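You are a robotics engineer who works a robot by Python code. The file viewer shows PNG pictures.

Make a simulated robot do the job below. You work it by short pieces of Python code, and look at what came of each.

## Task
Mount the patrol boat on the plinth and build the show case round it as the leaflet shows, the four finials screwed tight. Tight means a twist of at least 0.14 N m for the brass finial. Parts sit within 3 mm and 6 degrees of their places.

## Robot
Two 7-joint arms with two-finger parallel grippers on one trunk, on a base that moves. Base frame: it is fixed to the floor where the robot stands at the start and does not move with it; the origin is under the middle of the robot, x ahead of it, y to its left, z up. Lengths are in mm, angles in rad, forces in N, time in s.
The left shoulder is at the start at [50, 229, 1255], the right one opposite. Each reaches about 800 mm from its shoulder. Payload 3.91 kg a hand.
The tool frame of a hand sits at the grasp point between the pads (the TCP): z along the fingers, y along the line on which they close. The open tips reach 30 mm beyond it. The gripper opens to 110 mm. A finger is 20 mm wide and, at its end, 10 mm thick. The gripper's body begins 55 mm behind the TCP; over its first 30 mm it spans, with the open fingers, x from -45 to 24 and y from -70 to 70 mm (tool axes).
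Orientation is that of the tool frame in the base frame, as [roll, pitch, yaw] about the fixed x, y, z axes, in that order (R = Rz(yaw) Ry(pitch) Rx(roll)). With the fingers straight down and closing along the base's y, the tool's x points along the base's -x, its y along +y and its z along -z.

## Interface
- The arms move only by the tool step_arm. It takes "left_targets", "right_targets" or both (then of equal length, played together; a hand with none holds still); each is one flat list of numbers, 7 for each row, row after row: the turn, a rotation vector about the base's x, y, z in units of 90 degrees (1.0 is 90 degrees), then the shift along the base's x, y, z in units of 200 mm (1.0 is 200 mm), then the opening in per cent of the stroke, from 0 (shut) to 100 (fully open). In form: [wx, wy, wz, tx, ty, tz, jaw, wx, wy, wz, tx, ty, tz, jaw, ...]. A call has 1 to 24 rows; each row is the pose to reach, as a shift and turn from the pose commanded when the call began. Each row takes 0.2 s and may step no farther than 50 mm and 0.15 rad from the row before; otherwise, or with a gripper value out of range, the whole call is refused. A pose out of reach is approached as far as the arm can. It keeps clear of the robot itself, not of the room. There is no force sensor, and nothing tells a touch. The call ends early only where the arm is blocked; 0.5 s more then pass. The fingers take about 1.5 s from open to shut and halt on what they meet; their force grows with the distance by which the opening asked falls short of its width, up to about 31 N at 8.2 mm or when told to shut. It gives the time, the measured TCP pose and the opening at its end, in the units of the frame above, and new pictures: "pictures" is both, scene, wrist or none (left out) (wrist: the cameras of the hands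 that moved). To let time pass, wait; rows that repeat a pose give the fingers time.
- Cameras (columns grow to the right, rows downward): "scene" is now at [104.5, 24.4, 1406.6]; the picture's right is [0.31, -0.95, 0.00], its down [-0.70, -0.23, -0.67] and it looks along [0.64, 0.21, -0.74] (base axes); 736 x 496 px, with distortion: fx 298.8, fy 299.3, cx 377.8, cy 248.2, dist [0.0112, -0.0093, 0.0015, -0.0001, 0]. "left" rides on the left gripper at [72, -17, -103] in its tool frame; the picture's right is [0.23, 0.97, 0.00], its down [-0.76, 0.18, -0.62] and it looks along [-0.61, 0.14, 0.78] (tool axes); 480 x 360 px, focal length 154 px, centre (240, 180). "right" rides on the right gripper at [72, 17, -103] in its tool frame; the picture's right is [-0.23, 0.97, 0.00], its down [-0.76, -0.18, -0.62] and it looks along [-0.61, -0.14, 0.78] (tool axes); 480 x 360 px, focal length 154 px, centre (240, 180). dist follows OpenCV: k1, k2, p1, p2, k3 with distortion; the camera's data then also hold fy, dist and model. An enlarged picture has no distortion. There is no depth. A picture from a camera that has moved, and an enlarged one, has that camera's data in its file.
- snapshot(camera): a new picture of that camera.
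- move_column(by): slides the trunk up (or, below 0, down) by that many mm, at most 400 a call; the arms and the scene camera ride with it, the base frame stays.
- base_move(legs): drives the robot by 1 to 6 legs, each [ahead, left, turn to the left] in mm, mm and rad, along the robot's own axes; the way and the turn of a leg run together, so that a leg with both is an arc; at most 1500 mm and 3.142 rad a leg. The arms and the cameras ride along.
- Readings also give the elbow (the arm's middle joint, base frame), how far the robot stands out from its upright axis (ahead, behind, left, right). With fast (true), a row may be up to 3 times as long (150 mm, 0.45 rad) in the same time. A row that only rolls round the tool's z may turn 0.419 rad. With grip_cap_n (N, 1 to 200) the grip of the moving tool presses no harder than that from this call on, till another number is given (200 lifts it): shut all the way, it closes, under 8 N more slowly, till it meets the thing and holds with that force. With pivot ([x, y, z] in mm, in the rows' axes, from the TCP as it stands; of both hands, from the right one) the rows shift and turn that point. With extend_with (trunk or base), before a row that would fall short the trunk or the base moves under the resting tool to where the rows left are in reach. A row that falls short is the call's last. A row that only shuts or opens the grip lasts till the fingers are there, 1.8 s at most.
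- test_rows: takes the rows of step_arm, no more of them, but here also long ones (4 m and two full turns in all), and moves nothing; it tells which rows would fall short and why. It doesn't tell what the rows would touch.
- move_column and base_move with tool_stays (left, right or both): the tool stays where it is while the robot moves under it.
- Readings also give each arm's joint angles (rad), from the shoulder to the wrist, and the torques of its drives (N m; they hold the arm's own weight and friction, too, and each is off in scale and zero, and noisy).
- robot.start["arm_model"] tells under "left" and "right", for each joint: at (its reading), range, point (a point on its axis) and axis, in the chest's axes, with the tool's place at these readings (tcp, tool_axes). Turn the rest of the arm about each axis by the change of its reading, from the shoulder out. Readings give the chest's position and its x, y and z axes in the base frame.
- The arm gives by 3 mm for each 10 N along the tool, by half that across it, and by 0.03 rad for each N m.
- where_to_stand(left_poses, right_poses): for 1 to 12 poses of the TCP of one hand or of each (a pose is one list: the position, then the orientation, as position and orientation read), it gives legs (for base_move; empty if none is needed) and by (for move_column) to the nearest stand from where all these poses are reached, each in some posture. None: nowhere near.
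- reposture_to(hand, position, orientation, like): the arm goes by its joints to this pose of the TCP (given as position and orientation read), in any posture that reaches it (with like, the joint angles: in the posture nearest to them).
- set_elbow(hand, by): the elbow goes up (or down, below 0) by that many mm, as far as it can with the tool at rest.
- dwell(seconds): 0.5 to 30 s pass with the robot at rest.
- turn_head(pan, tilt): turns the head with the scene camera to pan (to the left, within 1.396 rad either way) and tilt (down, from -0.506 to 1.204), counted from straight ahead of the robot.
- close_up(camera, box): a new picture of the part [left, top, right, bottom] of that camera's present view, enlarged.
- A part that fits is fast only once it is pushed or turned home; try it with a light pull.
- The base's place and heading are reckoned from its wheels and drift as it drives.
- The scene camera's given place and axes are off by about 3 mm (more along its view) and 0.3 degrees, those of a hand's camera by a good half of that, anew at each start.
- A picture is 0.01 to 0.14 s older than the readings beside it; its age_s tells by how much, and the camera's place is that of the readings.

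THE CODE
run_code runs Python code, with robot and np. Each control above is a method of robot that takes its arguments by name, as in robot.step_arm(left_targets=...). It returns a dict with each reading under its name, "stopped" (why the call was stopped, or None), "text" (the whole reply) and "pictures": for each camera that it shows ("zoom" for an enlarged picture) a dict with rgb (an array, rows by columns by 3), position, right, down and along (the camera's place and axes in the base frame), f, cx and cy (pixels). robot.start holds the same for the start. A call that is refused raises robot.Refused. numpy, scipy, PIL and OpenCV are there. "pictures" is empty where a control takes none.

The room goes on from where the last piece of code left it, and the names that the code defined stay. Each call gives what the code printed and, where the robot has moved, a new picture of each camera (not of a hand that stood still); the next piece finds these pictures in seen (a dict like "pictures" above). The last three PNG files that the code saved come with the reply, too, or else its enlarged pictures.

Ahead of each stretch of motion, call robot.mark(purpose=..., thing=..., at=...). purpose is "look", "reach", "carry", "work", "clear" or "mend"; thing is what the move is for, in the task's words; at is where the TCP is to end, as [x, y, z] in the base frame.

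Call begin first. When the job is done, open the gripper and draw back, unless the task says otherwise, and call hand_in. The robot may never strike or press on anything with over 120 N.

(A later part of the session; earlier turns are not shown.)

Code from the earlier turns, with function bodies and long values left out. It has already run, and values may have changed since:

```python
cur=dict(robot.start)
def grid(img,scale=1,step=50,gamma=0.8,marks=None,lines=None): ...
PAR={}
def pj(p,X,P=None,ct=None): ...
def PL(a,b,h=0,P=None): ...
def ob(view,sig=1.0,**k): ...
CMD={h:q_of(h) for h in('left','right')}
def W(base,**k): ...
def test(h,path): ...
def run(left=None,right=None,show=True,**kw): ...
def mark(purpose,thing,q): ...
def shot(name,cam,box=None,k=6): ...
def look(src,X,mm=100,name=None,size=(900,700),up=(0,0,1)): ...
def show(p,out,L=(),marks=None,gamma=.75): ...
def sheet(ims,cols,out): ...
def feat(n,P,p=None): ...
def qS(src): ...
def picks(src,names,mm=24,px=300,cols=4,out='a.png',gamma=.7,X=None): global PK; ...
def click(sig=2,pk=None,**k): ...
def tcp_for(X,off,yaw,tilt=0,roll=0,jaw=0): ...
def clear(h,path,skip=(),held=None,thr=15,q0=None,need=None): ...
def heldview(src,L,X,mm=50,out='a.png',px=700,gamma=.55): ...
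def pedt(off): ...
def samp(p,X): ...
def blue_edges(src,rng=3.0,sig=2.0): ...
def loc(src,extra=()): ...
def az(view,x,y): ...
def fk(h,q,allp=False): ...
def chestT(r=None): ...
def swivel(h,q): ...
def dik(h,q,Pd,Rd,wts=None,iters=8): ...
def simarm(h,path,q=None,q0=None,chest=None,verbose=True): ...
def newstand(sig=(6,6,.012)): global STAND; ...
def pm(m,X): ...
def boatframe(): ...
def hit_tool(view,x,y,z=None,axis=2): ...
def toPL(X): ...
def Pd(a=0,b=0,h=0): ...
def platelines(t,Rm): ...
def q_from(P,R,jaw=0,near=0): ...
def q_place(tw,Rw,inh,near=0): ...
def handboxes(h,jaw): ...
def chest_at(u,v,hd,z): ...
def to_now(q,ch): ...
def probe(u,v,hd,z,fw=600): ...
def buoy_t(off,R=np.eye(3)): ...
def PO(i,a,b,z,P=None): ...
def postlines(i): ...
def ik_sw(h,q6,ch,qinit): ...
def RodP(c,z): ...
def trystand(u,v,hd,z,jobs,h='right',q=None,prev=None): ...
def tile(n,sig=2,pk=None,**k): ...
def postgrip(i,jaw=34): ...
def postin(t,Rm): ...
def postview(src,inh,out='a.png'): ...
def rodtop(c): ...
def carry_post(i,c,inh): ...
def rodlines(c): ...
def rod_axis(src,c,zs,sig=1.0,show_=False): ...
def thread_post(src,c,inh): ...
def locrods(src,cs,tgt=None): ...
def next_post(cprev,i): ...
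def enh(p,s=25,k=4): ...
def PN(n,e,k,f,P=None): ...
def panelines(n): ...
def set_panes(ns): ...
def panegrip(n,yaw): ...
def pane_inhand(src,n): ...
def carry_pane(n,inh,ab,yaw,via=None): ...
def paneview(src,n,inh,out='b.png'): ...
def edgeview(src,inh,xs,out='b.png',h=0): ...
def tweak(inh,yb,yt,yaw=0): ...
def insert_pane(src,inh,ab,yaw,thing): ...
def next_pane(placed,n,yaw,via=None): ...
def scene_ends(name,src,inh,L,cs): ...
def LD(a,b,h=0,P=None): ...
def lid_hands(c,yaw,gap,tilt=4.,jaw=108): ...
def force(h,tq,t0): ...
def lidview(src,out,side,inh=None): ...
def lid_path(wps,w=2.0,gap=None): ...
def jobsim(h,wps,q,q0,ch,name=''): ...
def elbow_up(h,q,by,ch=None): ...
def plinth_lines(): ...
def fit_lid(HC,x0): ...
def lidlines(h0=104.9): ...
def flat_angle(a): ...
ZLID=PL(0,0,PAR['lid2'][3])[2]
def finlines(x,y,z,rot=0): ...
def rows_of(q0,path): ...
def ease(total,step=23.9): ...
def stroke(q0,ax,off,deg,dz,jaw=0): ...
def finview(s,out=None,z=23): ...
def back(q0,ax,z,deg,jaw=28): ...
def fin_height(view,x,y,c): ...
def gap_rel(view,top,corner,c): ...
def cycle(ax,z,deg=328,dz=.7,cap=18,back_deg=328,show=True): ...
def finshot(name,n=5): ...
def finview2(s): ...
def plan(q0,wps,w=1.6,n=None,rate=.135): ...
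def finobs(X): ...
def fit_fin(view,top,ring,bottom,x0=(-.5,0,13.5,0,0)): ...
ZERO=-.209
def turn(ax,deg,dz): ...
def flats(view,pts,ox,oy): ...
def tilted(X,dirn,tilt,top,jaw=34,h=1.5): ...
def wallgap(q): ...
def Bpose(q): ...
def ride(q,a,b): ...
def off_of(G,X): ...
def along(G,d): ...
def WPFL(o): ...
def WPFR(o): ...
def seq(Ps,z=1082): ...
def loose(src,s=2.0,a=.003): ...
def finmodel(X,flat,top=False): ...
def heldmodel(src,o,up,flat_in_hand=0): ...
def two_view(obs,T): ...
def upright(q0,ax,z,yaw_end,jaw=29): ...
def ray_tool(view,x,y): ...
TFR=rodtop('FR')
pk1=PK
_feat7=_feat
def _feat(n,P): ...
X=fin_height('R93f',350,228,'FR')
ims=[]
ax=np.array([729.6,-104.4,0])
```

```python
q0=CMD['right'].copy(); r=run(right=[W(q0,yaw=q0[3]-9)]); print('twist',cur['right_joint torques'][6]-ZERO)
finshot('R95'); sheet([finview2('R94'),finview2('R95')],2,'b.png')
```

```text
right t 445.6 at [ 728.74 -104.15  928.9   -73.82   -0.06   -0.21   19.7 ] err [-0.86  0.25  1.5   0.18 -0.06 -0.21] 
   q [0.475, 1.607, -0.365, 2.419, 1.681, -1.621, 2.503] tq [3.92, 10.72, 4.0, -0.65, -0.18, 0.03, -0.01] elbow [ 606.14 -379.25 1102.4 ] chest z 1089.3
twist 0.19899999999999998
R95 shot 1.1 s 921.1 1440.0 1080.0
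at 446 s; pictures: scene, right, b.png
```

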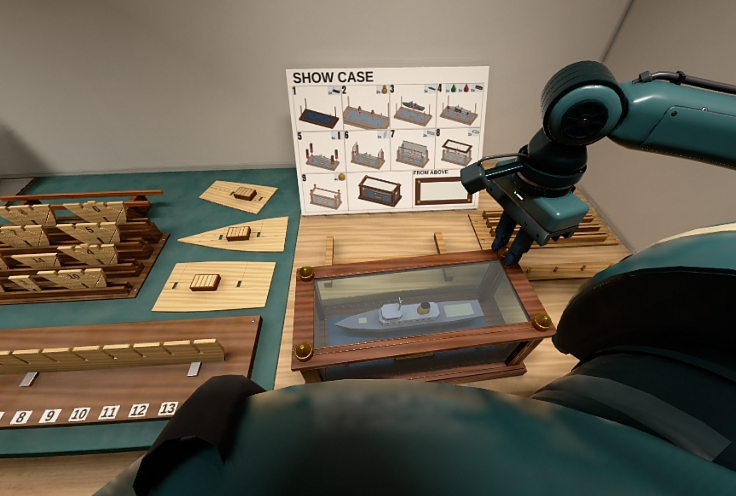

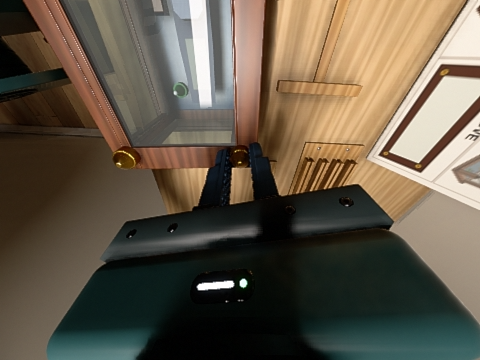

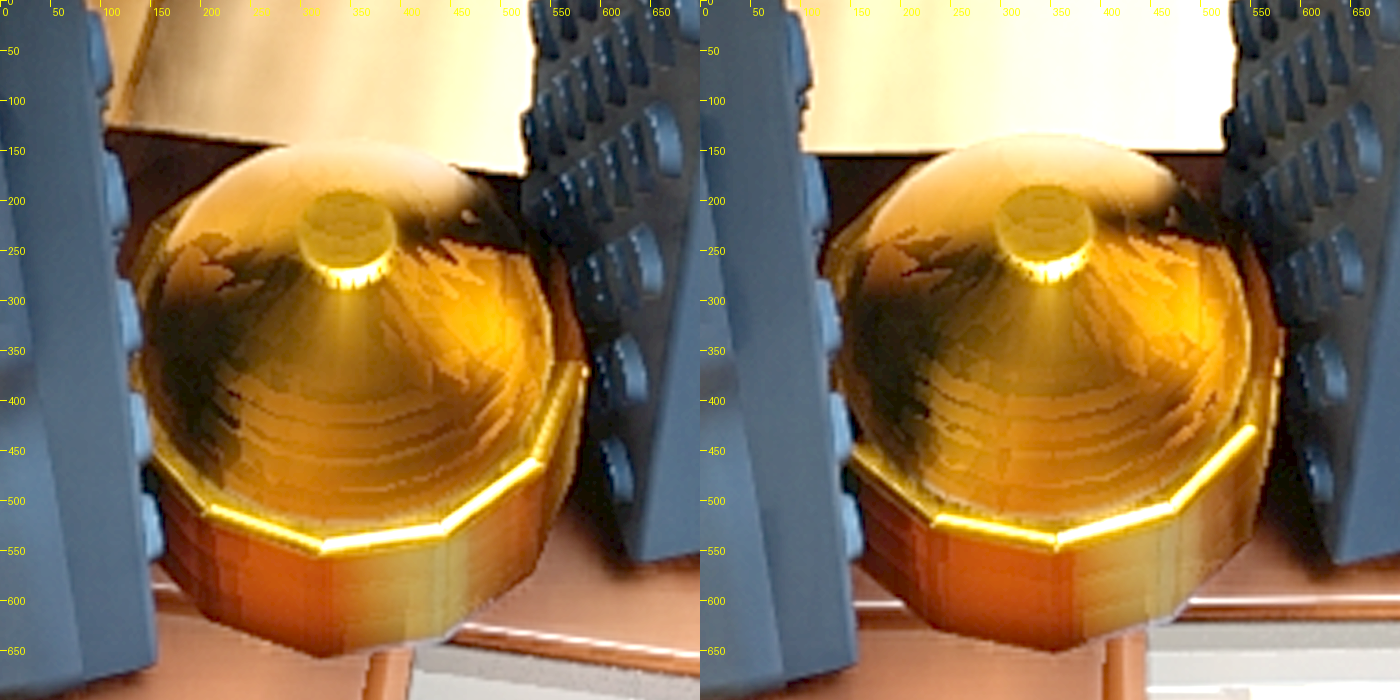

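```python
q0=W(CMD['right'],jaw=32); end=np.array([775,-100,1060,-60,0,0,70.])
path=np.vstack([[q0],plan(q0,[(W(q0,dz=25,jaw=40),20),(end,36)],1.4)]); simarm('right',path); test('right',path)
mark('clear','finial',end)
r=run(right=path); print(cur['stands out'],cur['left_width'])
shot('S22','scene',[275,60,580,395]); shot('R96','right',[0,0,480,240])
p=look('S22',PL(0,0,70),420,'S22a',(1500,900)); show(p,'a.png',gamma=.65)
p=look('S22',[1025,40,900],470,'S22l',(1500,1100)); show(p,'b.png',gamma=1)
ims=[]
for c in('FL','FR','NL','NR'):
    p=look('S22',rodtop(c)+[0,0,-2],44,'S22'+c,(380,380)); ims.append(grid(p['rgb'],1,50,.6,lines=[pj(p,l) for l in finmodel([*rodtop(c)[:2],ZLID],0)[2:]]))
sheet(ims,4,'c.png')
```

```text
sim right end q [ 1.85  1.37 -1.29  2.11  1.93 -2.01  2.25] swivel 75 elbow end [ 661.81 -344.72 1117.04] min v -378.0 min z 1055.0 miss 0.0
test: every row is in reach
right t 448.0 at [ 775.46  -99.11 1061.1   -60.06    0.06   -0.44   70.1 ] err [ 0.46  0.89  1.1  -0.06  0.06 -0.44] 
   q [1.888, 1.36, -1.34, 2.101, 1.93, -2.004, 2.258] tq [7.16, -1.52, 4.49, -1.65, -0.36, 0.08, -0.22] elbow [ 663.09 -344.94 1120.4 ] chest z 1091.7
[383.0, 295.0, 601.0, 592.0] 60.0
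S22 shot 28.2 s 1792.8000000000002 2358.0 1638.0
R96 shot 17.4 s 921.1 1440.0 1080.0
at 448 s; pictures: scene, right, a.png, b.png, c.png
```

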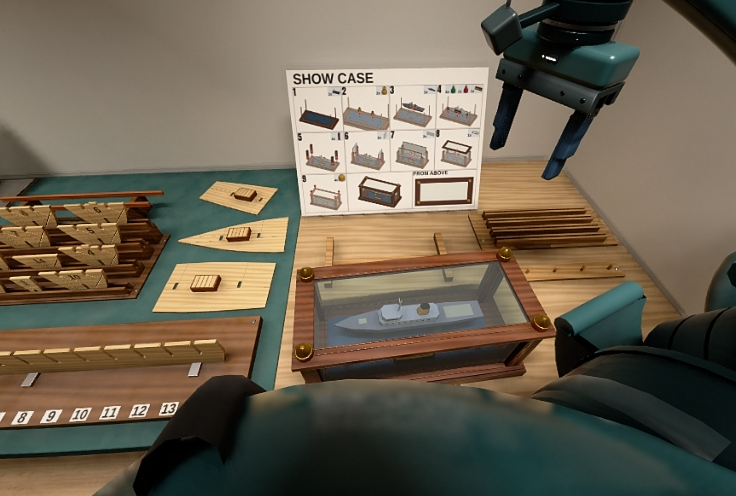

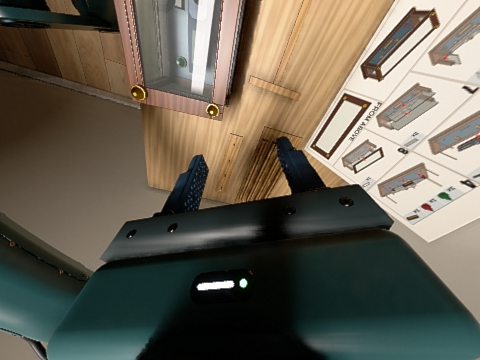

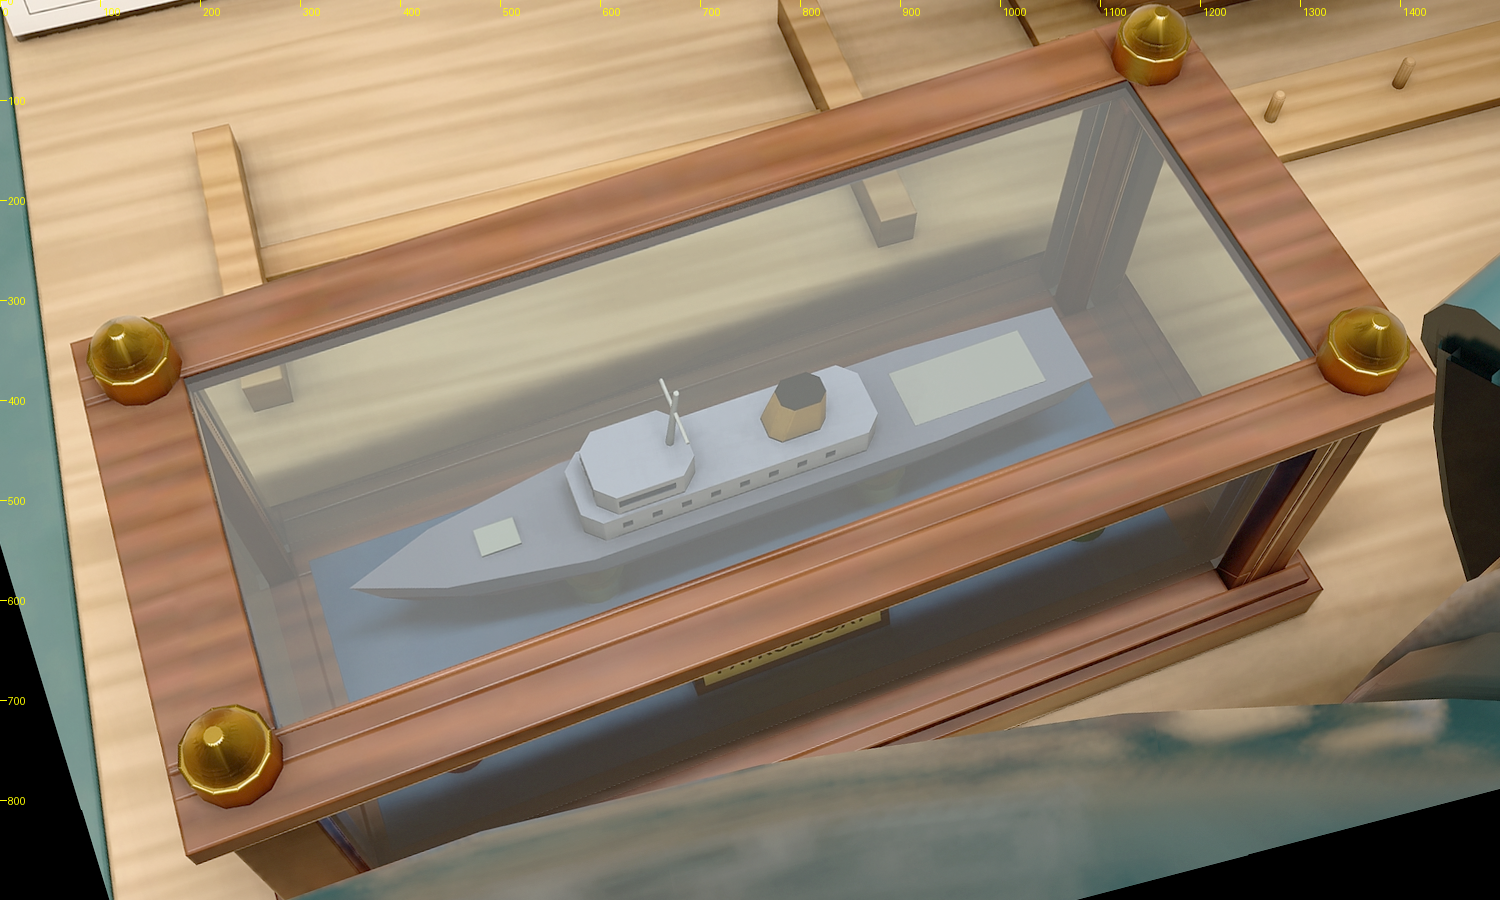

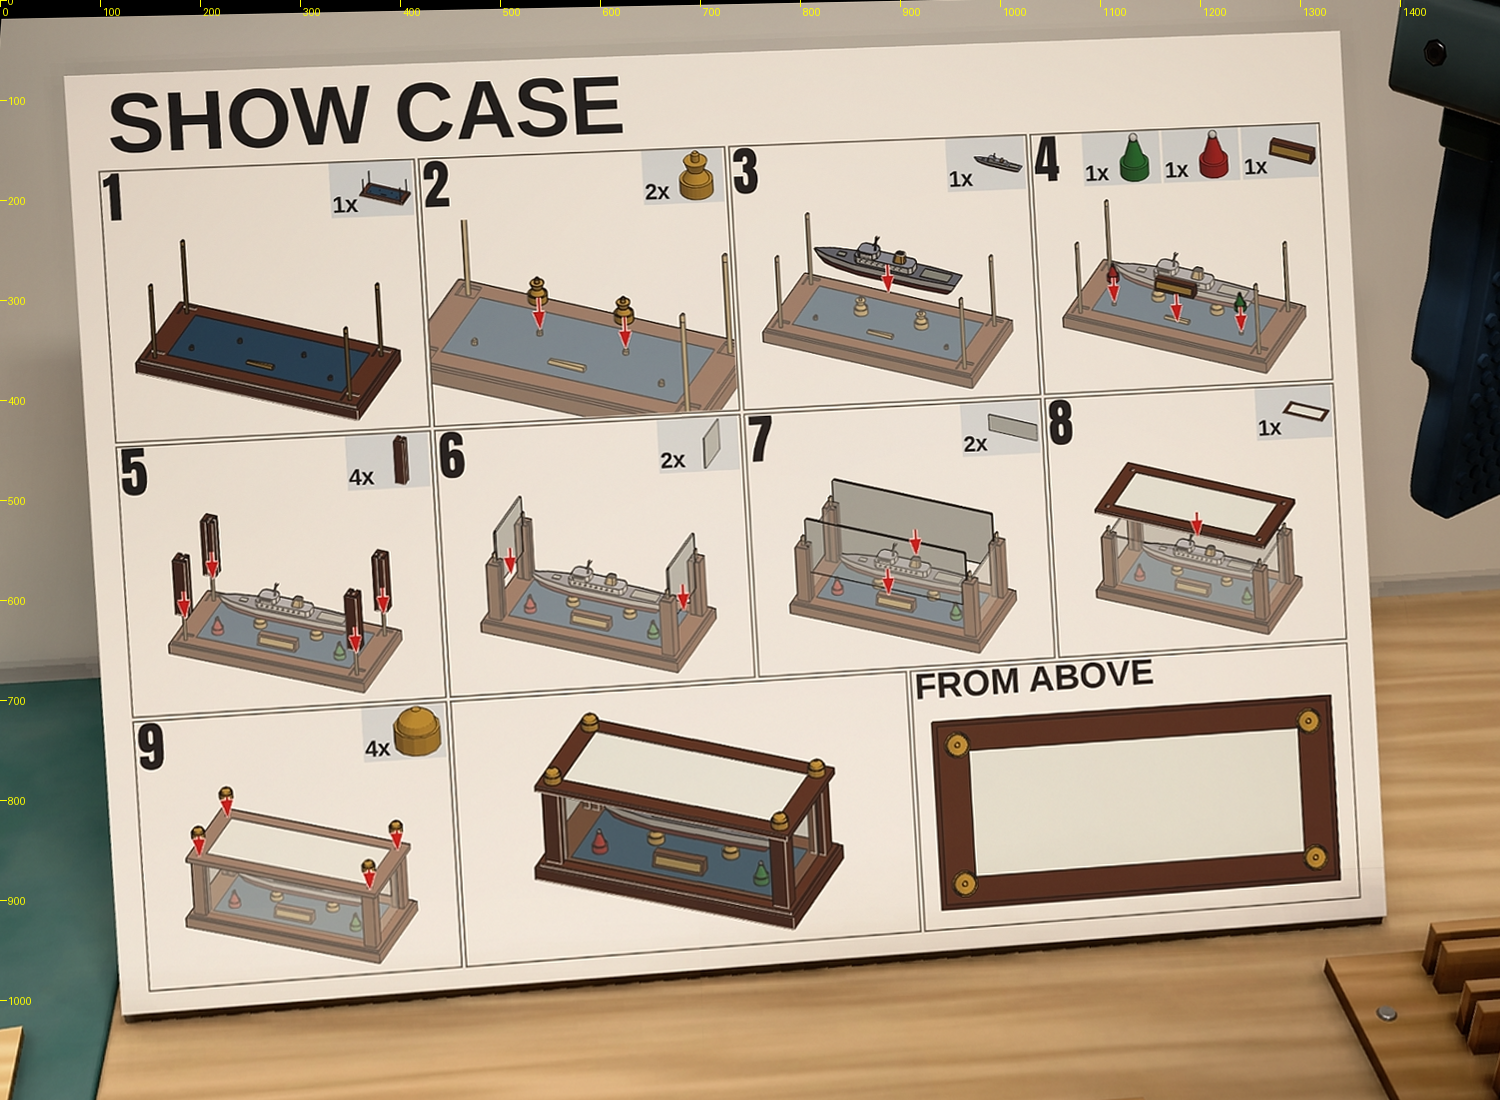

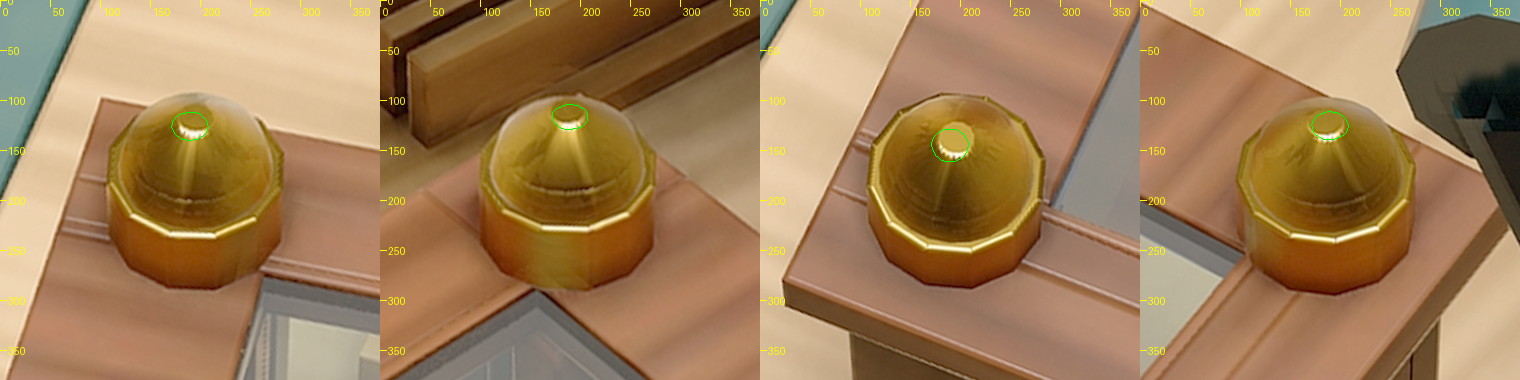

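Request:
hand_in()

```text
Handed in.
```

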